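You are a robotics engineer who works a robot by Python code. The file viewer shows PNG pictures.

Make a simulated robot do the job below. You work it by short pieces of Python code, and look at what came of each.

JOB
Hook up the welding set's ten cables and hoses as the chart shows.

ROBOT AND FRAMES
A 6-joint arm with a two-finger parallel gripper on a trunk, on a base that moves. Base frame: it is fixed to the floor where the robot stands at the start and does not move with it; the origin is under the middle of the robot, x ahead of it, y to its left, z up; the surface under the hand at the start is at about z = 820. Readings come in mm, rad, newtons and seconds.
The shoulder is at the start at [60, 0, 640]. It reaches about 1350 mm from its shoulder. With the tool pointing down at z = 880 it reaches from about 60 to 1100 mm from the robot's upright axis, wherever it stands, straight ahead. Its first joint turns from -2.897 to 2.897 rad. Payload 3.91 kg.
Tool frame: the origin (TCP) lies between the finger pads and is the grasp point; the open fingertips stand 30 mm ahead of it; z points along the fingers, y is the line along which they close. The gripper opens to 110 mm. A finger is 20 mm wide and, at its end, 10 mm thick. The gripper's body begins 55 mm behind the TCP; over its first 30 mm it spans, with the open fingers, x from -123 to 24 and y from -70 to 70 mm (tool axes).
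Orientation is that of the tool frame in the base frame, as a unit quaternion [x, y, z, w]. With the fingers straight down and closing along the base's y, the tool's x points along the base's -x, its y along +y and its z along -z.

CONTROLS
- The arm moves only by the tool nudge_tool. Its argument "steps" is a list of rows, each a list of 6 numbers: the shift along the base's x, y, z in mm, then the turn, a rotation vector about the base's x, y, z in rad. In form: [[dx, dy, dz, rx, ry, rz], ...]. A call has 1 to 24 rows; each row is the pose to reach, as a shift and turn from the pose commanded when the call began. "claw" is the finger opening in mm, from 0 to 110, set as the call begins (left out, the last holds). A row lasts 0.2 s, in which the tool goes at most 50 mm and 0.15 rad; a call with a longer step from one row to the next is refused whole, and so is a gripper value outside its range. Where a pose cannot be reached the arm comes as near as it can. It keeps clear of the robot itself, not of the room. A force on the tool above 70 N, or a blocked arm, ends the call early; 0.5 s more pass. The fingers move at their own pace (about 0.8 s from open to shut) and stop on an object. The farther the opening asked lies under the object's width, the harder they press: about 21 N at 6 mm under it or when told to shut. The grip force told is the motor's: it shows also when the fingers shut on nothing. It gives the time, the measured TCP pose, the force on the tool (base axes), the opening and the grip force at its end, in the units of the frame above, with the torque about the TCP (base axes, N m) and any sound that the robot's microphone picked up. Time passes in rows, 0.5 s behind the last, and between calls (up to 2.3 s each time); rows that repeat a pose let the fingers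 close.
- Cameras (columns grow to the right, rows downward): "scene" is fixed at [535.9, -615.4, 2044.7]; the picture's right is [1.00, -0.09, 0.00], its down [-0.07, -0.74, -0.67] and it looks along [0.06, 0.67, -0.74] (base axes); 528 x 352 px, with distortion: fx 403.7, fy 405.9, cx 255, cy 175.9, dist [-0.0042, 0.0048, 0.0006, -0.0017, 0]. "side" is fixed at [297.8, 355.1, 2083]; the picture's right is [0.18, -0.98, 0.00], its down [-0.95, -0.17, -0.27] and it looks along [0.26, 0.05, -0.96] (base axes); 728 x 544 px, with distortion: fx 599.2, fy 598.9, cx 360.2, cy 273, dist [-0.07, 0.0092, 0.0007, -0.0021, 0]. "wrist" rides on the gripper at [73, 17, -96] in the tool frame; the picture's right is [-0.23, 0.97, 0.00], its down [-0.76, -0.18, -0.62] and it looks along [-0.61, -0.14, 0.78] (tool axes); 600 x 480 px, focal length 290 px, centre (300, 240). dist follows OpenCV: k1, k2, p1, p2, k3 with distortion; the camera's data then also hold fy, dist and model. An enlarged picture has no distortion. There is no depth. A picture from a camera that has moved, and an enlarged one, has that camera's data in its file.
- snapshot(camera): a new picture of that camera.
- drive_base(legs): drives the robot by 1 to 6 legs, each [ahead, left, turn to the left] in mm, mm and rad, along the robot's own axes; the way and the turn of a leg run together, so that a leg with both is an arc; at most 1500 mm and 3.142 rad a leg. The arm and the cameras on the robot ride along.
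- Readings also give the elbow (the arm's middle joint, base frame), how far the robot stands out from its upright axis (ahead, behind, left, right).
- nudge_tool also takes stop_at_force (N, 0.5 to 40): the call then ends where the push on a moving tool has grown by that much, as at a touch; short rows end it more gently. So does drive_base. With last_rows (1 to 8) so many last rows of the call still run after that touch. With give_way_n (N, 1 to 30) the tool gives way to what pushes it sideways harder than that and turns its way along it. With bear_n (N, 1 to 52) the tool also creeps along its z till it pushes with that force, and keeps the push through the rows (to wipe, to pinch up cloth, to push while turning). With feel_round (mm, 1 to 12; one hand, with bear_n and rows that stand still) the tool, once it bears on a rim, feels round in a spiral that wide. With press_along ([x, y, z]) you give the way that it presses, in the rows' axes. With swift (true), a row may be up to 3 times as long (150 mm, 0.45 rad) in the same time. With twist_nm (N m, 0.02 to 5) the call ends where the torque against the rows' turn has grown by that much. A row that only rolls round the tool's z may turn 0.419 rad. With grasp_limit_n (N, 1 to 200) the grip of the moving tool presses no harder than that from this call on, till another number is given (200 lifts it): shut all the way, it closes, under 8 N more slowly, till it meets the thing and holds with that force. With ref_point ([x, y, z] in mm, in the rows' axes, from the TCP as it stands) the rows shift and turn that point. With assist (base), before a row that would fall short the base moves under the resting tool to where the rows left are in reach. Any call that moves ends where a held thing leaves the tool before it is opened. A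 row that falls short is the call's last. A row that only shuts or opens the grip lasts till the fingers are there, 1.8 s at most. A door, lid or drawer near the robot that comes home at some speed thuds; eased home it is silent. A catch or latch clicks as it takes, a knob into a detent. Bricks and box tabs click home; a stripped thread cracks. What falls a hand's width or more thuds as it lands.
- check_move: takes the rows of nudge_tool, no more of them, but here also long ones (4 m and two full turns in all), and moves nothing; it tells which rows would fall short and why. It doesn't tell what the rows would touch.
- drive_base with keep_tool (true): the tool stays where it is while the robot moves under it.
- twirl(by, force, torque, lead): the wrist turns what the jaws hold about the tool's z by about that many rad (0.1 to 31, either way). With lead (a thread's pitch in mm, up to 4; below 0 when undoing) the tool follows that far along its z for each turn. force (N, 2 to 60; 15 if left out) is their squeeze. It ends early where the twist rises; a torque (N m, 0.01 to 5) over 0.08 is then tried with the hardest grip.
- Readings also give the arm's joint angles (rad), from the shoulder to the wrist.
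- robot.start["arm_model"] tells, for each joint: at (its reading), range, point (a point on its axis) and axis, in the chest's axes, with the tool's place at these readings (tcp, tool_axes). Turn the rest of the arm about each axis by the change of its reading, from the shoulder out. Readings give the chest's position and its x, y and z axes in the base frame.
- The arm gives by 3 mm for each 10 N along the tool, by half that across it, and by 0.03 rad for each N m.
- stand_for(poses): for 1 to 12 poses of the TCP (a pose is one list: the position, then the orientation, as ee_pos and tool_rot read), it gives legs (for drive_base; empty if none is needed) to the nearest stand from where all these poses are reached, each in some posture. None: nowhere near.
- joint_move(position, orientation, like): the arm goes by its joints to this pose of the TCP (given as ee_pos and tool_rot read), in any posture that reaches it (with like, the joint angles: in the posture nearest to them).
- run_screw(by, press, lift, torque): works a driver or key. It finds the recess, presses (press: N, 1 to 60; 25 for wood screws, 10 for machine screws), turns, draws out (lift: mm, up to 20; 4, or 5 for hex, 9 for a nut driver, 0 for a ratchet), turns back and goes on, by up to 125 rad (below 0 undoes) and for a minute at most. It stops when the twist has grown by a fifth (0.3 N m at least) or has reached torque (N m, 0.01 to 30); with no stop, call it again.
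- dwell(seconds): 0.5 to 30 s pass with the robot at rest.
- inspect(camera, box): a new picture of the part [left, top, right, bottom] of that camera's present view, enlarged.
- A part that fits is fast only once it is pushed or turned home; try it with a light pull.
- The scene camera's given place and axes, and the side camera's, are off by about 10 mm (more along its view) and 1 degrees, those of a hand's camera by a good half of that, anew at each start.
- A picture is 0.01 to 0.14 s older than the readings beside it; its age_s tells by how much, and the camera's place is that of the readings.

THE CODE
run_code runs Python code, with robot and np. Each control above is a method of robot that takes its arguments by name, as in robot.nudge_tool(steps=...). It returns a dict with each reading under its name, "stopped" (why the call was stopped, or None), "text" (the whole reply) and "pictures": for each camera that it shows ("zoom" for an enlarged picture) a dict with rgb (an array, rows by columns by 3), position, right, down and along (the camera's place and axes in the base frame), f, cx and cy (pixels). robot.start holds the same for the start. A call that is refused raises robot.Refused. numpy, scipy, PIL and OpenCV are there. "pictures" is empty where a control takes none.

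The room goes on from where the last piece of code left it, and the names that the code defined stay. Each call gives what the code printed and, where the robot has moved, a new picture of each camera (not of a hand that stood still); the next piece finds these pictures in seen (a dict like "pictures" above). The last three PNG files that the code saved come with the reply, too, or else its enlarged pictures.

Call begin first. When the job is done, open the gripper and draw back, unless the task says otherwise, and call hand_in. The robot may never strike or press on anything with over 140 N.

Request:
begin()

```text
The code runs in /workdir/runs/start0.
clock: 0.0
ee_pos: [407.5, 408.0, 1173.1]
tool_rot: [0.001, 1.0, -0.001, 0.0]
wrist_force: [1.3, 0.0, -0.1]
moment: [0.02, 0.01, 0.03]
finger_gap: 109.9
gripper_force: 0.0
joint angles: [-0.866, -0.072, 0.0, 1.457, -0.002, 1.754, 0.866]
elbow: [63.8, 0.1, 1234.3]
robot x, y, heading: [0.7, 0.3, -0.004]
stands out: [533.0, 305.0, 478.0, 305.0]
chest position: [60.9, 0.5, 639.0]
chest axes: [[1.0, 0.0, -0.002], [0.0, 1.0, -0.0013], [0.002, 0.0013, 1.0]]
at 0 s; pictures: scene, wrist, side
```

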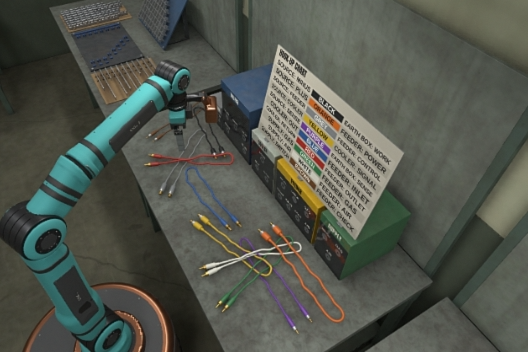

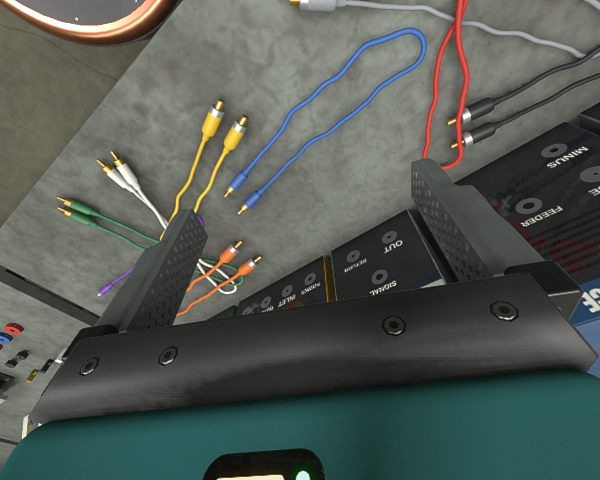

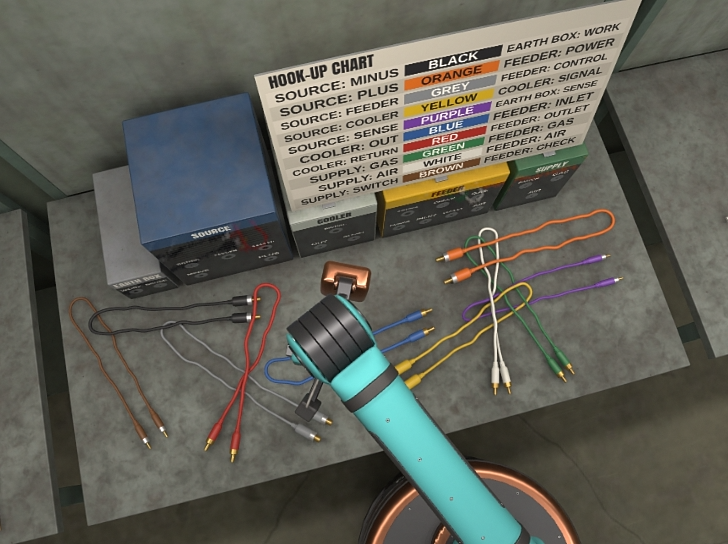

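```python
import json
print({k:v for k,v in robot.start.items() if k not in('pictures',)})
for k,p in robot.start['pictures'].items():
    print(k,{a:b for a,b in p.items() if a!='rgb'})
r=robot.inspect(camera='side',box=[250,0,650,230])
r=robot.inspect(camera='side',box=[80,170,380,330])
r=robot.inspect(camera='side',box=[340,130,620,280])
```

```text
{'stopped': None, 'text': 'clock: 0.0\nee_pos: [407.5, 408.0, 1173.1]\ntool_rot: [0.001, 1.0, -0.001, 0.0]\nwrist_force: [1.3, 0.0, -0.1]\nmoment: [0.02, 0.01, 0.03]\nfinger_gap: 109.9\ngripper_force: 0.0\njoint angles: [-0.866, -0.072, 0.0, 1.457, -0.002, 1.754, 0.866]\nelbow: [63.8, 0.1, 1234.3]\nrobot x, y, heading: [0.7, 0.3, -0.004]\nstands out: [533.0, 305.0, 478.0, 305.0]\nchest position: [60.9, 0.5, 639.0]\nchest axes: [[1.0, 0.0, -0.002], [0.0, 1.0, -0.0013], [0.002, 0.0013, 1.0]]', 'clock': 0.0, 'ee_pos': [407.5, 408.0, 1173.1], 'tool_rot': [0.001, 1.0, -0.001, 0.0], 'wrist_force': [1.3, 0.0, -0.1], 'moment': [0.02, 0.01, 0.03], 'finger_gap': 109.9, 'gripper_force': 0.0, 'joint angles': [-0.866, -0.072, 0.0, 1.457, -0.002, 1.754, 0.866], 'elbow': [63.8, 0.1, 1234.3], 'robot x, y, heading': [0.7, 0.3, -0.004], 'stands out': [533.0, 305.0, 478.0, 305.0], 'chest position': [60.9, 0.5, 639.0], 'chest axes': [[1.0, 0.0, -0.002], [0.0, 1.0, -0.0013], [0.002, 0.0013, 1.0]], 'arm_model': {'at': [-0.86586, -0.07069, 0.0, 1.45665, -0.0014, 1.75406, 0.86603], 'range': [[-2.86234, 2.86234], [-1.46608, 2.05949], [0.0, 0.0], [0.03491, 2.56563], [-2.86234, 2.86234], [-2.00713, 2.00713], [-3.00197, 3.00197]], 'point': [[-1.0, -0.6, -149.4], [-1.3, -0.8, 0.6], [-9.8, -10.6, 178.0], [0.2, 1.7, 595.2], [106.1, 126.2, 673.3], [343.0, 404.7, 742.5], [343.2, 404.8, 672.5]], 'axis': [[0.002, 0.0013, -1.0], [-0.7617, 0.648, -0.0007], [0.0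, 0.0, 0.0], [-0.7617, 0.648, -0.0007], [0.6366, 0.7484, 0.1861], [-0.7615, 0.6482, -0.0021], [0.0041, 0.0016, -1.0]], 'slides': [False, False, False, False, False, False, False], 'tcp': [343.8, 405.0, 537.5], 'tool_axes': [[-1.0, 0.0003, -0.0041], [0.0003, 1.0, 0.0016], [0.0041, 0.0016, -1.0]]}}
scene {'position': array([ 535.9, -615.4, 2044.7]), 'right': array([ 0.9959, -0.0903,  0.    ]), 'down': array([-0.0668, -0.7365, -0.6731]), 'along': array([ 0.0608,  0.6703, -0.7396]), 'f': 403.7, 'cx': 255.0, 'cy': 175.9, 'fy': 405.9, 'dist': array([-0.0042,  0.0048,  0.0006, -0.0017,  0.    ]), 'model': 'radial', 'age_s': 0.125}
wrist {'position': array([ 337.2,  424.8, 1269.8]), 'right': array([ 2.276e-01,  9.738e-01, -6.000e-04]), 'down': array([ 0.7611, -0.1776,  0.6239]), 'along': array([ 0.6074, -0.1424, -0.7815]), 'f': 289.7, 'cx': 300.0, 'cy': 240.0, 'age_s': 0.032}
side {'position': array([ 297.8,  355.1, 2083. ]), 'right': array([ 0.1784, -0.984 ,  0.    ]), 'down': array([-0.9481, -0.1719, -0.2676]), 'along': array([ 0.2633,  0.0477, -0.9635]), 'f': 599.2, 'cx': 360.2, 'cy': 273.0, 'fy': 598.9, 'dist': array([-0.07  ,  0.0092,  0.0007, -0.0021,  0.    ]), 'model': 'radial', 'age_s': 0.093}
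at 0 s; pictures: 002_zoom.png, 003_zoom.png, 004_zoom.png
```

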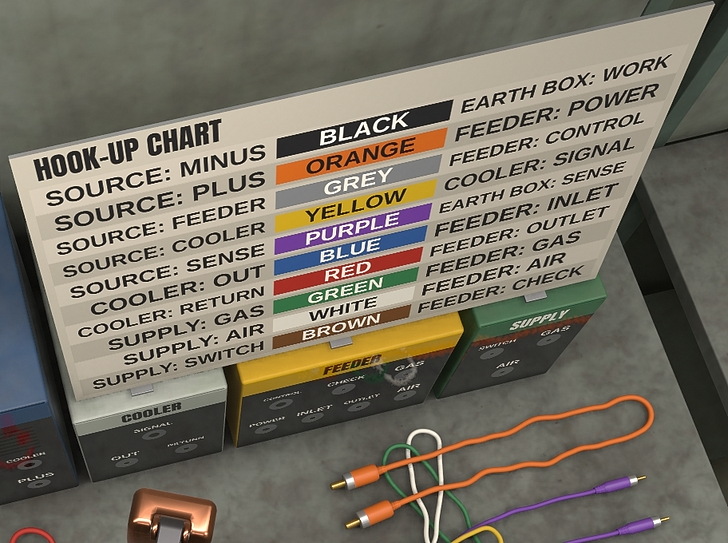

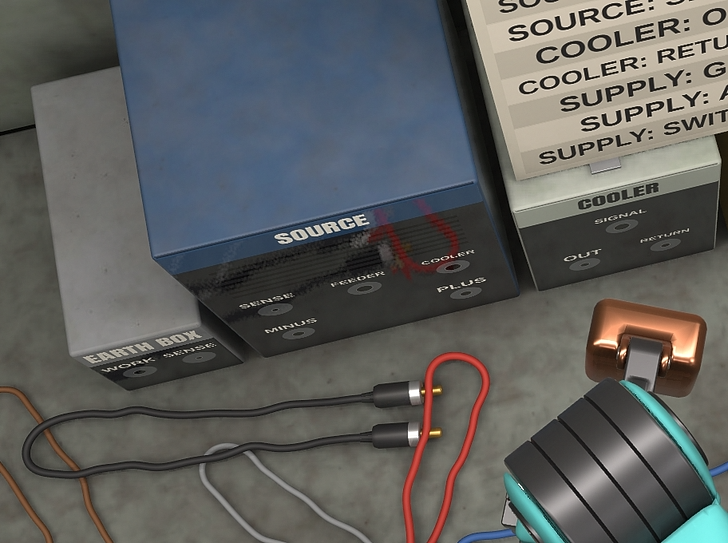

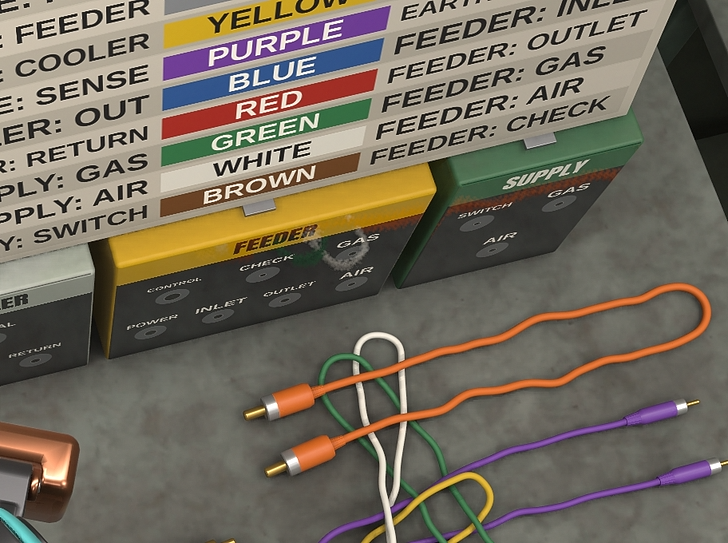

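```python
import time
r=robot.inspect(camera='scene',box=[140,55,260,175])
r=robot.inspect(camera='side',box=[50,260,350,480])
r=robot.inspect(camera='side',box=[370,190,650,410])
print([m for m in dir(robot) if not m.startswith('_')])
```

```text
['Refused', 'start']
at 0 s; pictures: 005_zoom.png, 006_zoom.png, 007_zoom.png
```

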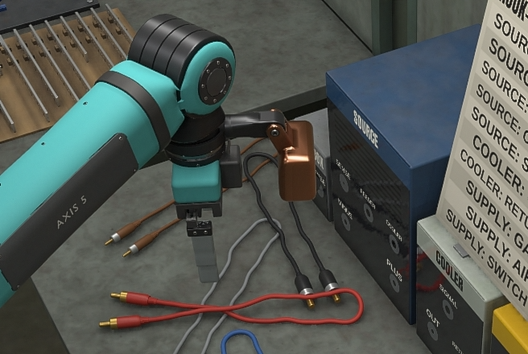

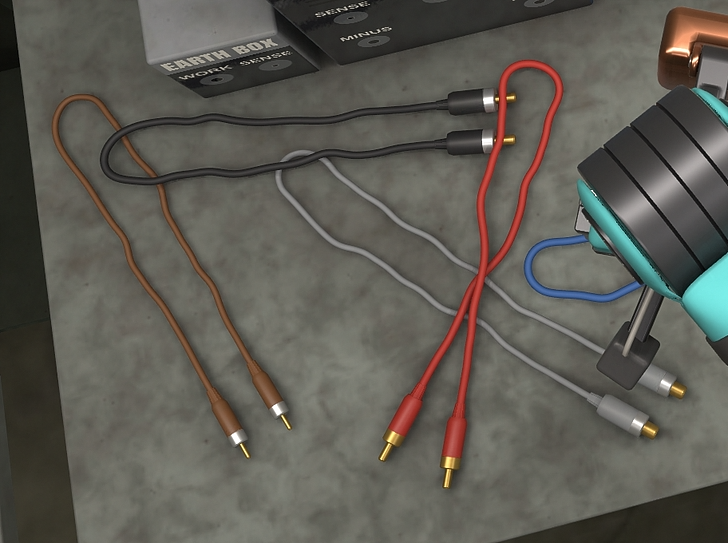

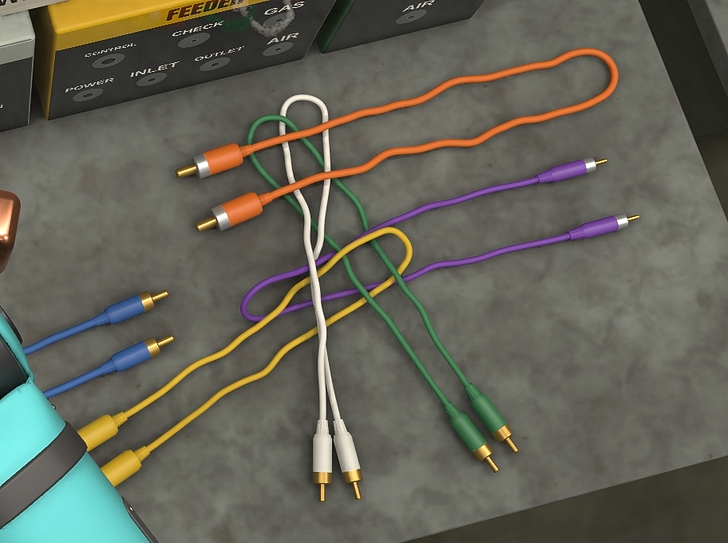

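```python
import numpy as np, cv2, os
from scipy.spatial.transform import Rotation as Rot
from PIL import Image
np.set_printoptions(precision=3,suppress=True,linewidth=160)
def Kof(p): return np.array([[p['f'],0,p['cx']],[0,p.get('fy',p['f']),p['cy']],[0,0,1.]])
def Rof(p): return np.array([p['right'],p['down'],p['along']],float)
def ray(p,uv):
    d=p.get('dist',None)
    x=cv2.undistortPoints(np.array([[uv]],float),Kof(p),None if d is None else np.array(d,float))[0,0]
    v=Rof(p).T@np.array([x[0],x[1],1.]); return np.array(p['position'],float),v/np.linalg.norm(v)
def proj(p,X):
    X=np.atleast_2d(np.array(X,float)); c=(X-np.array(p['position']))@Rof(p).T
    d=p.get('dist',None)
    uv,_=cv2.projectPoints(c.reshape(-1,1,3),np.zeros(3),np.zeros(3),Kof(p),None if d is None else np.array(d,float))
    return uv.reshape(-1,2)
def onz(p,uv,z):
    o,v=ray(p,uv); return o+v*(z-o[2])/v[2]
def onplane(p,uv,P,n):
    o,v=ray(p,uv); return o+v*((np.array(P)-o)@n)/(v@n)
def tri(obs):
    A=np.zeros((3,3));b=np.zeros(3);L=[]
    for p,uv in obs:
        o,v=ray(p,uv);M=np.eye(3)-np.outer(v,v);A+=M;b+=M@o;L.append((o,M))
    X=np.linalg.solve(A,b);return X,[round(float(np.linalg.norm(M@(X-o))),1) for o,M in L]
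S0=robot.start['pictures']
sd,sc=S0['side'],S0['scene']
for nm,uv in dict(FL=(88,525),FR=(690,365),BL=(47,203),srcBL=(186,286),srcBR=(294,259),coolBL=(300,257),coolBR=(374,240),feedBL=(383,236),feedBR=(497,207),supBL=(500,207),supBR=(563,192),earthBL=(130,299),earthBR=(178,288)).items():
    print(nm,onz(sd,uv,820))
for nm,a,b in [('FRcorner',(690,365),(276,352)),('srcTopL',(142,246),(220,80)),('srcTopR',(277,214),(252,115)),('supTopR',(585,152),(353,245)),('chartTL',(255,75),(277,45)),('chartTR',(640,0),(405,152)),('orange tip',(437,260),(260,230)),('purple tip',(622,279),(297,333))]:
    print(nm,tri([(sd,a),(sc,b)]))
r=robot.inspect(camera='scene',box=[200,60,330,200])
r=robot.inspect(camera='scene',box=[250,140,400,290])
```

```text
FL [ 30.77  859.473 820.   ]
FR [ 567.821 -317.661  820.   ]
BL [ 679.44  1156.718  820.   ]
srcBL [546.153 786.641 820.   ]
srcBR [648.459 566.812 820.   ]
coolBL [655.326 554.742 820.   ]
coolBR [723.364 401.024 820.   ]
feedBL [736.213 382.91  820.   ]
feedBR [851.515 139.646 820.   ]
supBL [852.774 132.885 820.   ]
supBR [916.635  -7.081 820.   ]
earthBL [495.69  900.655 820.   ]
earthBR [538.627 802.846 820.   ]
FRcorner (array([ 584.771, -251.932,  937.116]), [41.7, 41.7])
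srcTopL (array([ 532.722,  779.426, 1101.455]), [13.8, 13.8])
srcTopR (array([ 640.968,  566.568, 1084.612]), [10.3, 10.3])
supTopR (array([ 896.054,   14.214, 1025.721]), [12.1, 12.1])
chartTL (array([ 729.127,  577.976, 1365.661]), [16.1, 16.1])
chartTR (array([ 972.198,   56.493, 1361.009]), [9.3, 9.3])
orange tip (array([665.609, 246.225, 819.021]), [37.0, 37.0])
purple tip (array([ 717.062, -154.435,  829.014]), [12.7, 12.7])
at 0 s; pictures: 008_zoom.png, 009_zoom.png
```

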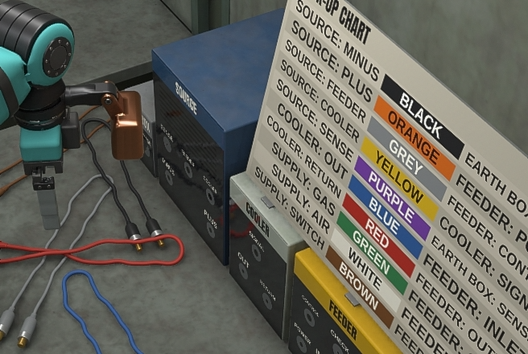

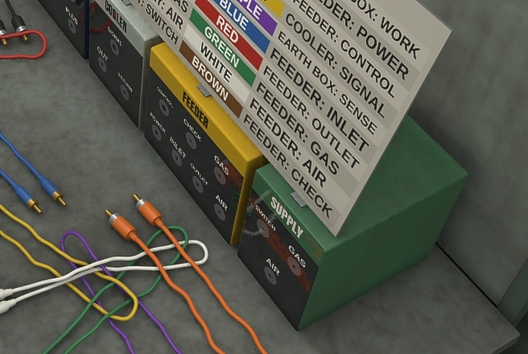

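```python
lib=r'''
import numpy as np, cv2
from scipy.spatial.transform import Rotation as Rot
from PIL import Image
PSI=np.radians(24.7)
Z=np.array([0,0,1.])
def setframe(psi):
    global PSI,N_,U_,RT
    PSI=psi;N_=np.array([np.cos(psi),np.sin(psi),0]);U_=np.array([-np.sin(psi),np.cos(psi),0]);RT=np.array([N_,U_,Z]).T
setframe(PSI)
def W(n,u=None,z=None):
    v=np.array(n,float) if u is None else np.array([n,u,z],float)
    return v@RT.T
def T(X): return np.array(X,float)@RT
def Rtool(yaw,tilt,roll=0):
    # yaw from panel normal (deg, left +), tilt of fingers from vertical toward the yaw direction, roll about horizontal forward dir
    p=PSI+np.radians(yaw);a=np.radians(tilt);f=np.array([np.cos(p),np.sin(p),0])
    z=f*np.sin(a)-Z*np.cos(a);x=-f*np.cos(a)-Z*np.sin(a);y=np.cross(z,x)
    return Rot.from_rotvec(f*np.radians(roll)).as_matrix()@np.array([x,y,z]).T
AM=robot.start['arm_model']
CH=np.array(robot.start['chest position']);CA=np.array(robot.start['chest axes']).T
JI=[0,1,3,4,5,6]
def fk(q,pts=False):
    R=np.eye(3);t=np.zeros(3);P=[];A=[]
    for i in JI:
        a=np.array(AM['axis'][i]);a=a/np.linalg.norm(a);p=np.array(AM['point'][i])
        P.append(CA@(R@p+t)+CH);A.append(CA@R@a)
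        Ri=Rot.from_rotvec(a*(q[i]-AM['at'][i])).as_matrix()
        t=R@(p-Ri@p)+t;R=R@Ri
    X=CA@(R@np.array(AM['tcp'])+t)+CH;Rt=CA@R@np.array(AM['tool_axes']).T
    return (X,Rt,np.array(P),np.array(A)) if pts else (X,Rt)
RNG=np.array(AM['range'])
def ik(X,R,q0,it=60):
    q=np.array(q0,float)
    for k in range(it):
        x,r,P,A=fk(q,True)
        e=np.r_[(X-x)/300,Rot.from_matrix(R@r.T).as_rotvec()]
        if np.linalg.norm(e)<1e-4:break
        J=np.array([np.r_[np.cross(a,x-p)/300,a] for p,a in zip(P,A)]).T
        dq=np.linalg.solve(J.T@J+1e-4*np.eye(6),J.T@e)
        m=np.abs(dq).max()
        if m>0.3:dq*=0.3/m
        q[JI]+=dq
    return q,np.linalg.norm(e)
def margin(q): return float(np.min(np.minimum(q[JI]-RNG[JI,0],RNG[JI,1]-q[JI])))
class St: pass
if 'ST' not in globals():
    ST=St();ST.r=robot.start;ST.X=np.array(robot.start['ee_pos']);ST.R=Rot.from_quat(robot.start['tool_rot']).as_matrix()
def upd(r):
    if 'ee_pos' in r: ST.r=r
    return r
def mX(): return np.array(ST.r['ee_pos'],float)
def mR(): return Rot.from_quat(ST.r['tool_rot']).as_matrix()
def mq(): return np.array(ST.r['joint angles'],float)
def sync(): ST.X=mX();ST.R=mR()
def status(tag=''):
    r=ST.r
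    print(tag,'t',r['clock'],'T',T(mX()).round(1),'err',T(mX()-ST.X).round(1),np.degrees(T(Rot.from_matrix(mR()@ST.R.T).as_rotvec())).round(2),'F',T(r['wrist_force']).round(1),'M',T(r['moment']).round(2),'gap',r['finger_gap'],r['gripper_force'],'q',mq()[JI].round(2),'STOP:'+str(r['stopped']) if r['stopped'] else '')
    for l in r['text'].split('\n'):
        if 'sound' in l or 'heard' in l or 'click' in l or 'thud' in l: print('   >>',l)
def interp(X0,R0,X1,R1,v=30,w=0.1,ref=np.zeros(3)):
    rv=Rot.from_matrix(R1@R0.T).as_rotvec();G0=X0+R0@ref;G1=X1+R1@ref
    n=int(max(1,np.ceil(max((np.linalg.norm(G1-G0)+np.linalg.norm(rv)*np.linalg.norm(ref))/v,np.linalg.norm(rv)/w)-1e-6)))
    out=[]
    for k in range(1,n+1):
        s=k/n;R=Rot.from_rotvec(rv*s).as_matrix()@R0
        out.append((G0+(G1-G0)*s-R@ref,R))
    return out
def simpath(poses,q0=None):
    q=mq() if q0 is None else np.array(q0);mm=9;dq=0;Q=[]
    for X,R in poses:
        q2,e=ik(X,R,q);dq=max(dq,np.abs(q2-q).max());q=q2;mm=min(mm,margin(q) if e<1e-2 else -9);Q.append(q)
    return mm,dq,np.array(Q)
def runposes(poses,check=True,**kw):
    if check:
        mm,dq,Q=simpath(poses)
        if mm<0.02 or dq>0.7: raise RuntimeError('path bad: margin %.2f dq %.2f\n%s'%(mm,dq,Q[:,JI].round(2)))
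    for i in range(0,len(poses),24):
        ch=poses[i:i+24]
        rows=[[float(a) for a in np.r_[X-ST.X,Rot.from_matrix(R@ST.R.T).as_rotvec()]] for X,R in ch]
        r=upd(robot.nudge_tool(steps=rows,**kw))
        if r['stopped']:
            sync();return r
        ST.X,ST.R=ch[-1][0].copy(),ch[-1][1].copy()
    return r
def go(X=None,R=None,v=30,w=0.1,ref=np.zeros(3),hold=0,**kw):
    X=ST.X.copy() if X is None else np.array(X,float);R=ST.R.copy() if R is None else R
    P=interp(ST.X,ST.R,X,R,v,w,ref);P+= [P[-1]]*hold
    return runposes(P,**kw)
def grip(c,n=5,**kw): return runposes([(ST.X,ST.R)]*n,check=False,claw=c,**kw)
def zoom(cam,box):
    return robot.inspect(camera=cam,box=[float(b) for b in box])['pictures']['zoom']
def snap(cam): return robot.snapshot(camera=cam)['pictures'][cam]
def save(img,name): Image.fromarray(np.asarray(img).astype(np.uint8)).save(name)
'''
open('/workdir/lib1.py','w').write(lib)
exec(lib)
print(fk(mq()),mX())
print(T(mX()))
for nm,(X,R) in dict(side=(W(560,250,1250),Rtool(-90,90,90)),side2=(W(560,250,1250),Rtool(-90,90,-90)),s3=(W(600,150,1250),Rtool(0,90,90)),s4=(W(600,150,1250),Rtool(0,90,-90))).items():
    mm,dq,Q=simpath(interp(ST.X,ST.R,X,R));print(nm,mm,dq,Q[-1])
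print(robot.check_move(steps=[[0,0,50,0,0,0]])['text'])
```

```text
(array([ 405.35 ,  405.628, 1175.8  ]), array([[-1.   ,  0.   ,  0.003],
       [ 0.   ,  1.   ,  0.001],
       [-0.003,  0.001, -1.   ]])) [ 407.5  408.  1173.1]
[ 540.707  200.391 1173.1  ]
side -0.3225459675104432 0.10148135745926523 [-1.19   0.176  0.     1.415 -1.551  2.33   3.17 ]
side2 -0.3356837821737826 0.1046944985992968 [-1.19   0.176  0.     1.415 -1.551  2.33   0.029]
s3 -0.16894800991492653 0.30648922392439104 [-0.906 -0.358  0.     1.942 -1.597  0.475  3.171]
s4 0.2604240620124916 0.09903220677123398 [-0.906 -0.358  0.     1.942 -1.597  0.475  0.029]
every row is in reach
at 0 s; pictures: scene, wrist, side
```

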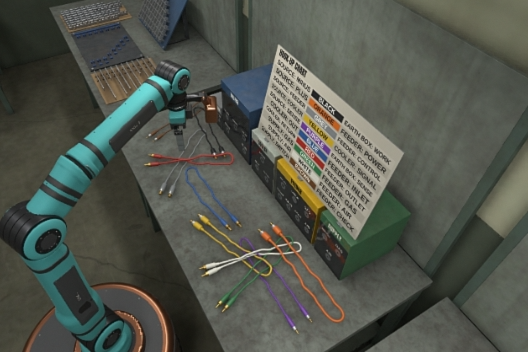

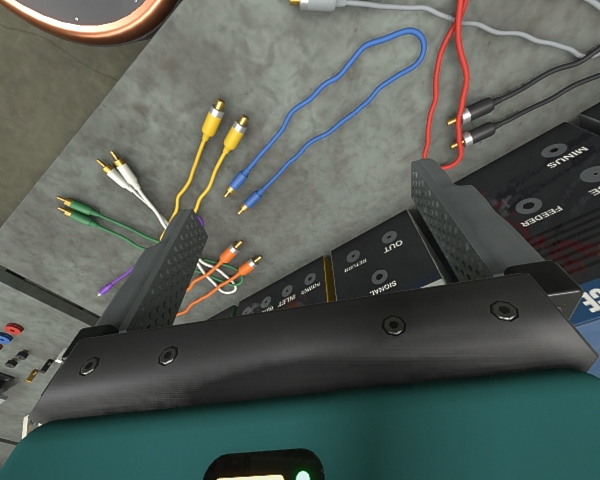

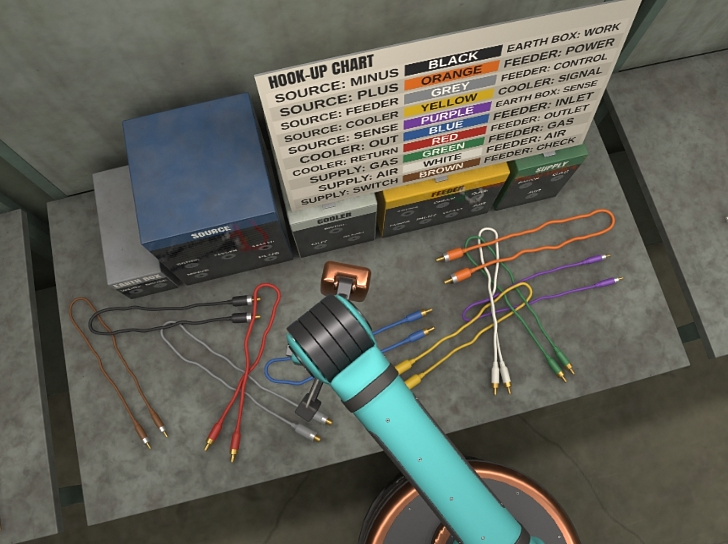

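```python
r=go(W(560,198,1300),Rtool(0,90,-90),hold=2);status()
uv=proj(sd,mX()+mR()@np.array([-20,0,-80]))[0];print(uv)
zp=zoom('side',[uv[0]-130,uv[1]-100,uv[0]+130,uv[1]+100])
print({a:b for a,b in zp.items() if a!='rgb'},zp['rgb'].shape)
```

```text
t 6.7 T [ 559.3  196.3 1303.9] err [-0.7 -1.7  3.9] [-0.15  0.38  0.01] F [0.3 0.6 0.5] M [ 0.01  0.02 -0.02] gap 109.9 0.1 q [-1.07 -0.37  1.85 -1.44  0.64 -0.16] 
[334.642 395.182]
{'position': array([ 297.8,  355.1, 2083. ]), 'right': array([ 0.178, -0.984,  0.   ]), 'down': array([-0.948, -0.172, -0.268]), 'along': array([ 0.263,  0.048, -0.964]), 'f': 1603.4, 'cx': 432.7, 'cy': -59.6, 'age_s': 0.093} (543, 728, 3)
at 7 s; pictures: scene, wrist, side, 014_zoom.png
```

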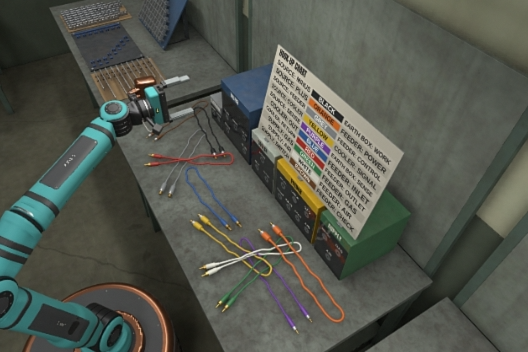

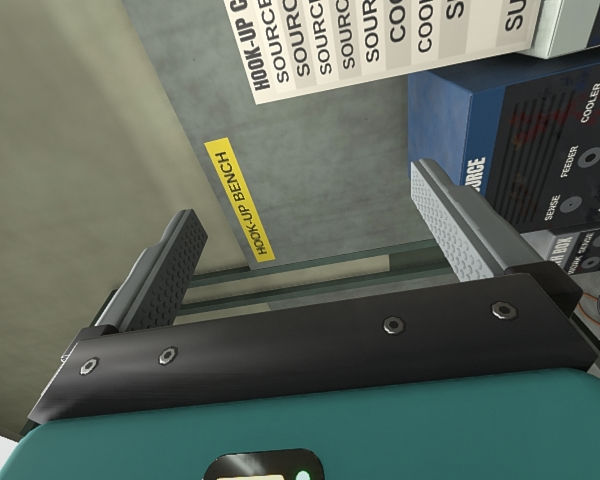

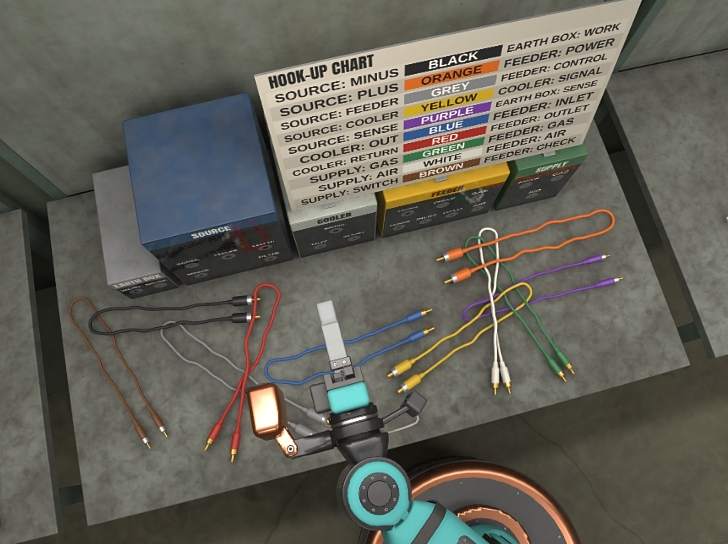

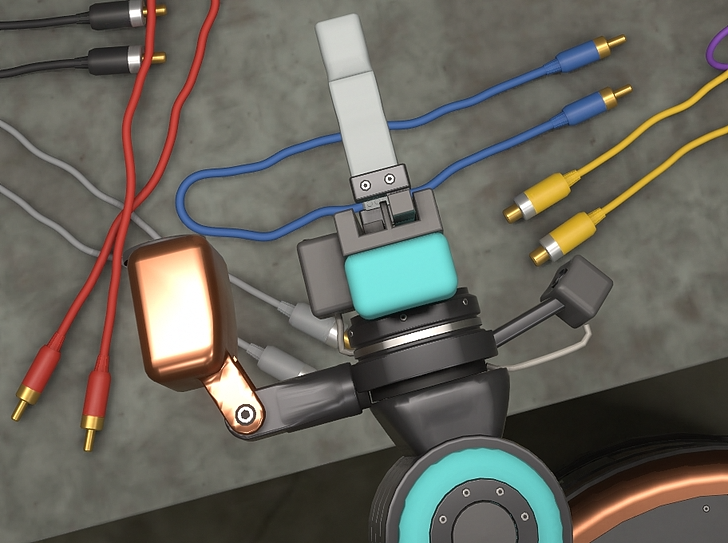

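```python
X,R=mX(),mR();print(R)
for nm,uv,h in [('tipL',(315,23),65),('tipR',(358,14),65),('blk front L',(128,248),30),('blk front R',(203,236),30),('blk frontL0',(125,256),0),('blk back L',(150,385),30),('cam front',(577,254),17),('cam out',(613,283),17),('cam back',(577,329),17),('cam in',(541,297),17),('cable',(587,343),17),('body R',(436,191),60),('body L',(334,213),60),('flange R',(495,350),0),('wrist',(475,533),50)]:
    for s in (1,):
        P=onz(zp,uv,X[2]+h*s);print(nm,(R.T@(P-X)).round(1))
print(fk(mq())[0]-mX())
zoom('scene',[100,60,200,150]);
```

```text
[[ 0.418 -0.005  0.908]
 [-0.908 -0.005  0.418]
 [ 0.003 -1.    -0.007]]
tipL [-13.9 -65.2  26.8]
tipR [  6.1 -65.2  26. ]
blk front L [-122.4  -30.   -46.5]
blk front R [-87.8 -29.9 -49.8]
blk frontL0 [-129.4   -0.   -45.9]
blk back L [-124.9  -29.6 -108.6]
cam front [ 78.4 -16.1 -99.8]
cam out [  91.   -16.  -116.8]
cam back [  69.1  -15.9 -132.7]
cam in [  56.8  -16.1 -114.6]
cable [  71.9  -15.9 -139.9]
body R [ 20.6 -59.5 -60.1]
body L [-25.7 -59.7 -58.2]
flange R [  30.6    1.  -132. ]
wrist [   0.7  -48.6 -204.1]
[-2.    -0.909  0.135]
at 7 s; pictures: 016_zoom.png
```

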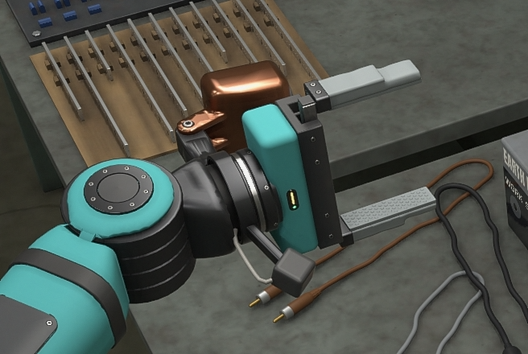

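```python
lib2=r'''
FT=np.array([0,0,30.])
def mF(): return T(mX()+mR()@FT)
def poseF(F,yaw,tilt,roll=0):
    R=Rtool(yaw,tilt,roll);return W(F)-R@FT,R
def goF(F,yaw,tilt,roll=0,fine=0,v=30,w=0.1,**kw):
    X,R=poseF(F,yaw,tilt,roll);sync()
    r=go(X,R,v=v,w=w,ref=FT,hold=1,**kw)
    for k in range(fine):
        if r['stopped']:break
        if np.linalg.norm(mX()-X)<0.3 and Rot.from_matrix(mR()@R.T).magnitude()<0.004:break
        sync();r=go(X,R,hold=1,**kw)
    return r
'''
open('/workdir/lib2.py','w').write(lib2);exec(lib2)
r=goF([680,370,960],0,50,fine=1);status();print(mF())
p=snap('wrist');print({a:b for a,b in p.items() if a!='rgb'})
print(mR().T@(p['position']-mX()),Rof(p)@mR())
zoom('wrist',[150,60,450,300]);
```

```text
t 12.1 T [656.4 370.7 980.2] err [-0.6  0.7  0.9] [-0.3  -0.23  0.16] F [-0.9  0.3  0.4] M [ 0.   -0.01 -0.03] gap 109.9 0.1 q [-1.16  0.02  1.86 -0.86  0.74  1.22] 
[679.432 370.705 961.009]
{'position': array([326.5, 574.9, 985.5]), 'right': array([-0.278,  0.946,  0.168]), 'down': array([ 0.08 , -0.151,  0.985]), 'along': array([ 0.957,  0.287, -0.033]), 'f': 289.7, 'cx': 300.0, 'cy': 240.0, 'age_s': 0.05}
[ 72.292  15.429 -95.27 ] [[-0.226  0.974  0.001]
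 [-0.762 -0.176 -0.623]
 [-0.607 -0.142  0.782]]
at 12 s; pictures: scene, wrist, side, 020_zoom.png
```

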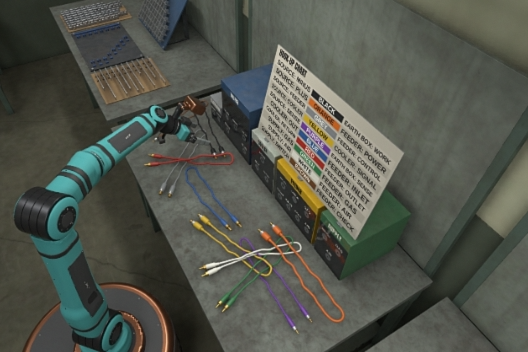

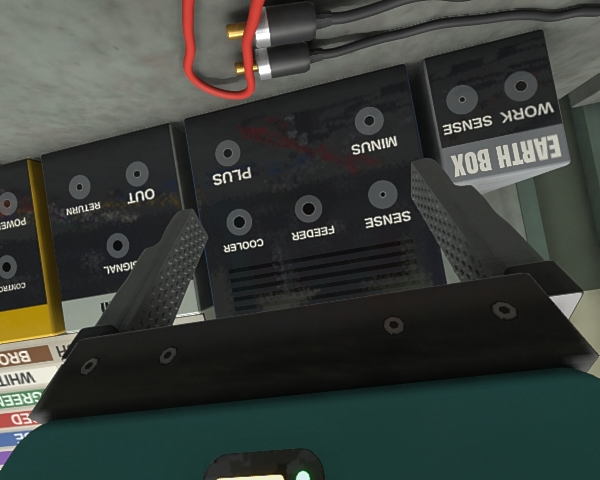

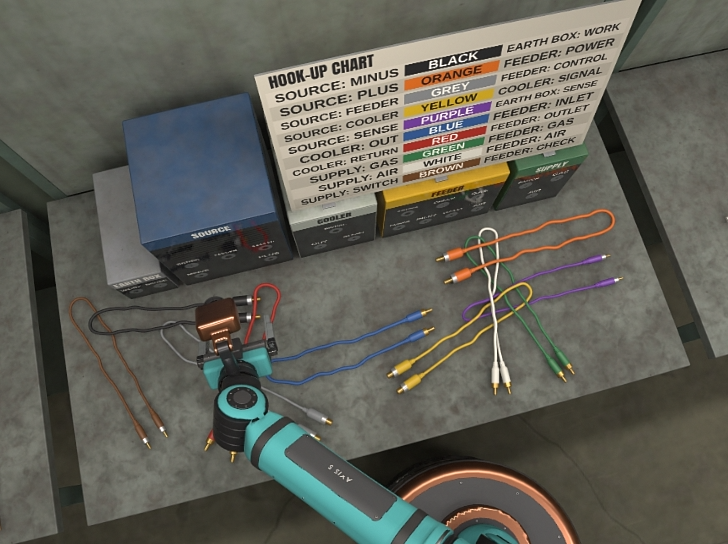

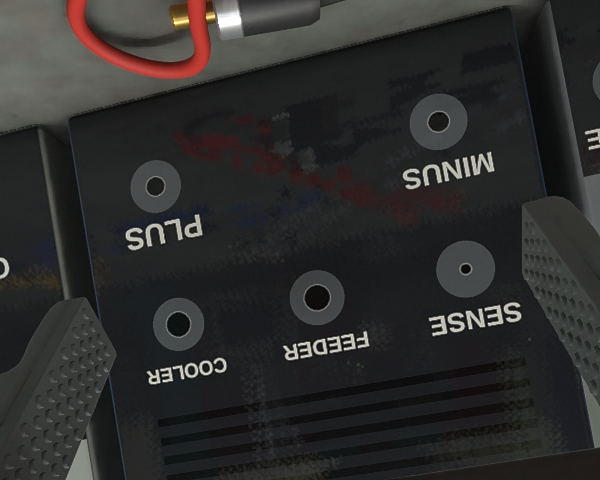

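```python
p=snap('wrist')
PN=827.
for nm,uv in dict(sMINUS=(369,121),sPLUS=(228,153),sSENSE=(383,194),sFEEDER=(308,209),sCOOLER=(239,222),eWORK=(521,86),eSENSE=(462,99),cOUT=(137,174),cRETURN=(79,187),cSIGNAL=(117,245),fPOWER=(7,204),fCONTROL=(6,267)).items():
    print(nm,T(onplane(p,uv,W(PN,0,0),N_)).round(1))
for nm,uv in dict(fCONTROL=(405,210),fCHECK=(441,201),fGAS=(479,193),fPOWER=(396,225),fINLET=(424,219),fOUTLET=(450,212),fAIR=(476,206),uSWITCH=(524,183),uGAS=(555,175),uAIR=(530,193)).items():
    print(nm,T(onplane(sd,uv,W(PN,0,0),N_)).round(1))
zoom('wrist',[283,189,333,229]);zoom('wrist',[496,66,546,106]);
```

```text
sMINUS [827.  432.3 872.3]
sPLUS [827.  285.1 872.4]
sSENSE [827.  433.  945.6]
sFEEDER [827.  358.4 946.3]
sCOOLER [827.  284.8 946.2]
eWORK [827.  570.3 871.7]
eSENSE [827.  519.1 871.4]
cOUT [827.  178.2 872.9]
cRETURN [827.  104.6 872.8]
cSIGNAL [827.  141.2 946.1]
fPOWER [827.    6.1 873.6]
fCONTROL [827.   -7.1 947.2]
fCONTROL [827.   -0.  956.5]
fCHECK [827.  -75.5 958.7]
fGAS [ 827.  -157.8  952.5]
fPOWER [827.   14.2 878.4]
fINLET [827.  -48.7 873.4]
fOUTLET [ 827.  -106.7  878.1]
fAIR [ 827.  -166.1  876.3]
uSWITCH [ 827.  -257.   948.3]
uGAS [ 827.  -324.8  952.1]
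uAIR [ 827.  -291.   876.5]
at 12 s; pictures: 023_zoom.png, 024_zoom.png
```

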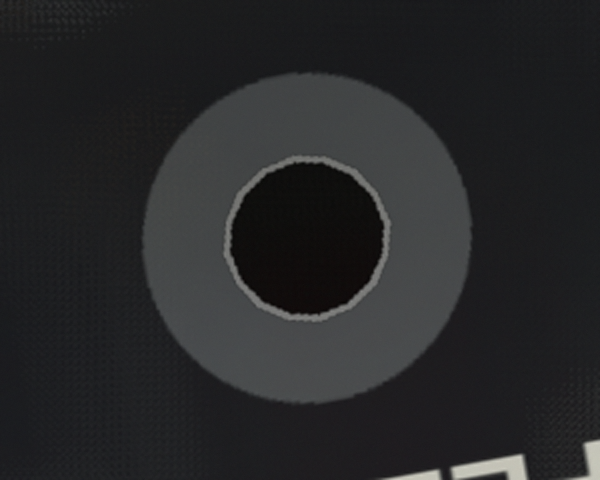

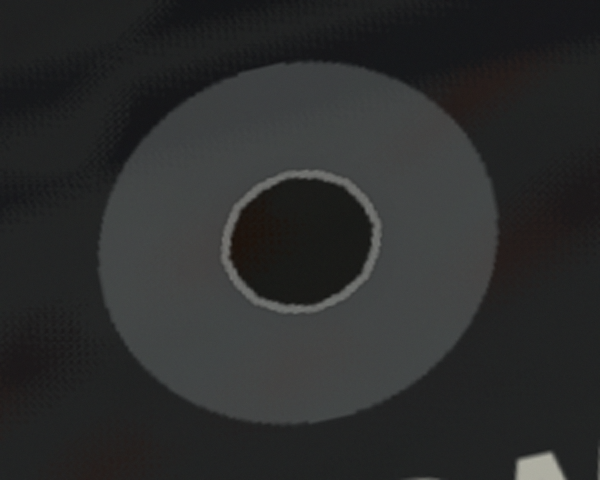

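```python
lib3=r'''
from scipy.optimize import least_squares
from scipy import ndimage as ndi
if 'HE' not in globals(): HE=np.zeros(6)
def fixcam(p,he=None):
    he=HE if he is None else he
    q=dict(p);R=Rof(p);U,_,V=np.linalg.svd(R);R=U@V
    q['position']=np.array(p['position'])+R.T@he[:3]
    R2=Rot.from_rotvec(he[3:]).as_matrix()@R
    q['right'],q['down'],q['along']=R2
    return q
def rect(p,C,ax,ay,hw,hh,s):
    # image of plane through C (world), image right=ax, down=ay, s px per mm
    xs=(np.arange(int(2*hw*s))+.5)/s-hw;ys=(np.arange(int(2*hh*s))+.5)/s-hh
    gx,gy=np.meshgrid(xs,ys);P=C+gx[...,None]*ax+gy[...,None]*ay
    c=(P.reshape(-1,3)-p['position'])@Rof(p).T
    if p.get('dist') is not None: uv=proj(p,P.reshape(-1,3))
    else: uv=np.c_[p['f']*c[:,0]/c[:,2]+p['cx'],p.get('fy',p['f'])*c[:,1]/c[:,2]+p['cy']]
    uv[c[:,2]<=0]=-10
    m=(uv-PXO).reshape(gx.shape+(2,)).astype(np.float32)
    return cv2.remap(p['rgb'],m[...,0],m[...,1],cv2.INTER_LINEAR)
PXO=0.5
def boxaround(p,C,r,asp=1.25):
    uv=proj(p,C)[0];d=(C-p['position'])@p['along'];h=p['f']*r/d
    return [uv[0]-h*asp,uv[1]-h,uv[0]+h*asp,uv[1]+h]
def findring(zp,S,search=9):
    s=8;hw=26;C=W(S)
    im=rect(zp,C,-U_,-Z,hw,hw,s);g=cv2.GaussianBlur(im.astype(np.float32).mean(2),(0,0),1.2)
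    g=np.minimum(g,np.percentile(g,90))
    k=int(17*s);yy,xx=np.mgrid[-k:k+1,-k:k+1]/s;rr=np.hypot(xx,yy)
    a=((rr>10)&(rr<13.3)).astype(np.float32);b=((rr>14.7)&(rr<17)).astype(np.float32)
    resp=cv2.filter2D(g,-1,a/a.sum()-b/b.sum())
    c0=int(hw*s);m=int(search*s);sub=resp[c0-m:c0+m,c0-m:c0+m];iy,ix=np.unravel_index(sub.argmax(),sub.shape)
    c=np.array([ix+c0-m,iy+c0-m],float)
    th=np.linspace(0,2*np.pi,90,endpoint=False);rs=np.arange(11.5,16.5,.05)*s
    pr=ndi.map_coordinates(g,[c[1]+np.outer(np.sin(th),rs),c[0]+np.outer(np.cos(th),rs)],order=1)
    dd=-np.gradient(ndi.gaussian_filter1d(pr,3,axis=1),axis=1);j=dd.argmax(1);re=rs[j]
    pts=c+np.c_[np.cos(th),np.sin(th)]*re[:,None]
    f=lambda x:np.hypot(*(pts-x[:2]).T)-x[2]
    sol=least_squares(f,np.r_[c,14*s],loss='cauchy',f_scale=1.0);res=np.abs(f(sol.x))/s
    off=(sol.x[:2]+.5)/s-hw
    P=C-U_*off[0]-Z*off[1]
    return P,sol.x[2]/s,float((res<0.25).mean()),im
def visible(p,C,vmax=None):
    uv=proj(p,C)[0]
    if (C-p['position'])@p['along']<50:return False
    return 25<uv[0]<575 and 25<uv[1]<(305-0.13*uv[0])
def collect(names=None,maxd=420):
    p=fixcam(snap('wrist'));out=[];ims=[]
    for nm,S in SOCK.items():
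        if names and nm not in names:continue
        C=W(S)
        if not visible(p,C) or np.linalg.norm(C-p['position'])>maxd:continue
        b=boxaround(p,C,30)
        b=[max(0,b[0]),max(0,b[1]),min(600,b[2]),min(480,b[3])]
        z0=zoom('wrist',b);zp=fixcam(z0)
        P,rad,qual,im=findring(zp,S)
        if qual>0.8:
            uv=proj(zp,P)[0]
            OBS.append(dict(nm=nm,cam={k:v for k,v in z0.items() if k!='rgb'},uv=uv,q=mq(),view=ST.r['clock']))
        out.append((nm,(T(P)-S).round(1)[1:].tolist(),round(rad,2),round(qual,2)));ims.append(im)
    return out,ims
'''
open('/workdir/lib3.py','w').write(lib3);exec(lib3)
SOCK=dict(sMINUS=(432.3,872.3),sPLUS=(285.1,872.4),sSENSE=(433,945.6),sFEEDER=(358.4,946.3),sCOOLER=(284.8,946.2),eWORK=(570.3,871.7),eSENSE=(519.1,871.4),cOUT=(178.2,872.9),cRETURN=(104.6,872.8),cSIGNAL=(141.2,946.1),fPOWER=(6.1,873),fCONTROL=(-7.1,946),fCHECK=(-84,946),fGAS=(-162,946),fINLET=(-54,873),fOUTLET=(-114,873),fAIR=(-174,873),uSWITCH=(-264,946),uGAS=(-331,946),uAIR=(-298,873))
SOCK={k:np.array([827.,*v]) for k,v in SOCK.items()}
OBS=[]
o,ims=collect();print(o)
save(np.hstack([cv2.resize(i,(160,160)) for i in ims]),'rings.png')
views=[([700,520,940],0,50,0),([700,480,960],15,40,30),([700,440,960],-15,40,-30),([720,340,930],0,45,0),([700,250,960],20,35,35),([700,220,960],-20,35,-35),([720,140,940],0,40,0),([700,40,960],15,35,25),([710,-60,940],0,35,0),([700,-120,960],-15,35,-30),([710,-220,940],0,40,0),([700,-260,960],15,40,30),([710,-320,940],-10,45,-10)]
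q=mq();X0,R0=mX(),mR()
for v in views:
    X,R=poseF(*v);mm,dq,Q=simpath(interp(X0,R0,X,R,ref=FT),q);q=Q[-1];X0,R0=X,R;print(v,round(mm,2),round(dq,2),q[JI].round(2),np.abs(Q[:,5]).min().round(2))
```

```text
[('sMINUS', [0.2, -0.0], np.float64(13.86), 1.0), ('sPLUS', [-0.3, 0.3], np.float64(13.86), 1.0), ('sSENSE', [-0.4, 0.5], np.float64(13.86), 1.0), ('sFEEDER', [0.5, -0.0], np.float64(13.88), 1.0), ('sCOOLER', [0.3, 0.3], np.float64(13.88), 1.0), ('eWORK', [-0.2, 0.2], np.float64(13.84), 1.0), ('eSENSE', [-0.2, 0.6], np.float64(13.85), 1.0), ('cOUT', [0.2, 0.1], np.float64(13.89), 1.0), ('cRETURN', [0.8, 0.3], np.float64(13.89), 1.0), ('cSIGNAL', [0.9, 0.8], np.float64(13.89), 1.0)]
([700, 520, 940], 0, 50, 0) 0.74 0.04 [-1.29  0.23  1.64 -0.89  0.85  1.33] 0.76
([700, 480, 960], 15, 40, 30) 0.82 0.25 [-1.06  0.1   1.75  0.29  0.47  0.36] 0.47
([700, 440, 960], -15, 40, -30) 0.52 0.22 [-1.28  0.35  1.43 -0.85  1.49  1.04] 0.52
([720, 340, 930], 0, 45, 0) 0.62 0.12 [-1.06  0.07  1.83 -0.71  0.7   1.06] 0.7
([700, 250, 960], 20, 35, 35) 0.68 0.24 [-0.65 -0.02  1.89  0.83  0.82 -0.37] 0.55
([700, 220, 960], -20, 35, -35) 0.55 0.17 [-1.05  0.16  1.67 -0.84  1.45  0.94] 0.77
([720, 140, 940], 0, 40, 0) 0.63 0.13 [-0.74 -0.07  1.94 -0.34  0.63  0.52] 0.63
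([700, 40, 960], 15, 35, 25) 0.62 0.22 [-0.34 -0.08  1.92  0.71  0.93 -0.54] 0.62
([710, -60, 940], 0, 35, 0) 0.62 0.13 [-0.36 -0.11  1.95  0.06  0.69 -0.1 ] 0.69
([700, -120, 960], -15, 35, -30) 0.62 0.17 [-0.49 -0.07  1.92 -0.79  0.93  0.52] 0.71
([710, -220, 940], 0, 40, 0) 0.62 0.21 [-0.06 -0.07  1.94  0.39  0.65 -0.61] 0.62
([700, -260, 960], 15, 40, 30) 0.66 0.14 [ 0.17  0.09  1.77  0.89  1.26 -0.95] 0.74
([710, -320, 940], -10, 45, -10) 0.62 0.17 [ 0.01 -0.05  1.94  0.16  0.45 -0.46] 0.45
at 12 s; pictures: rings.png
```

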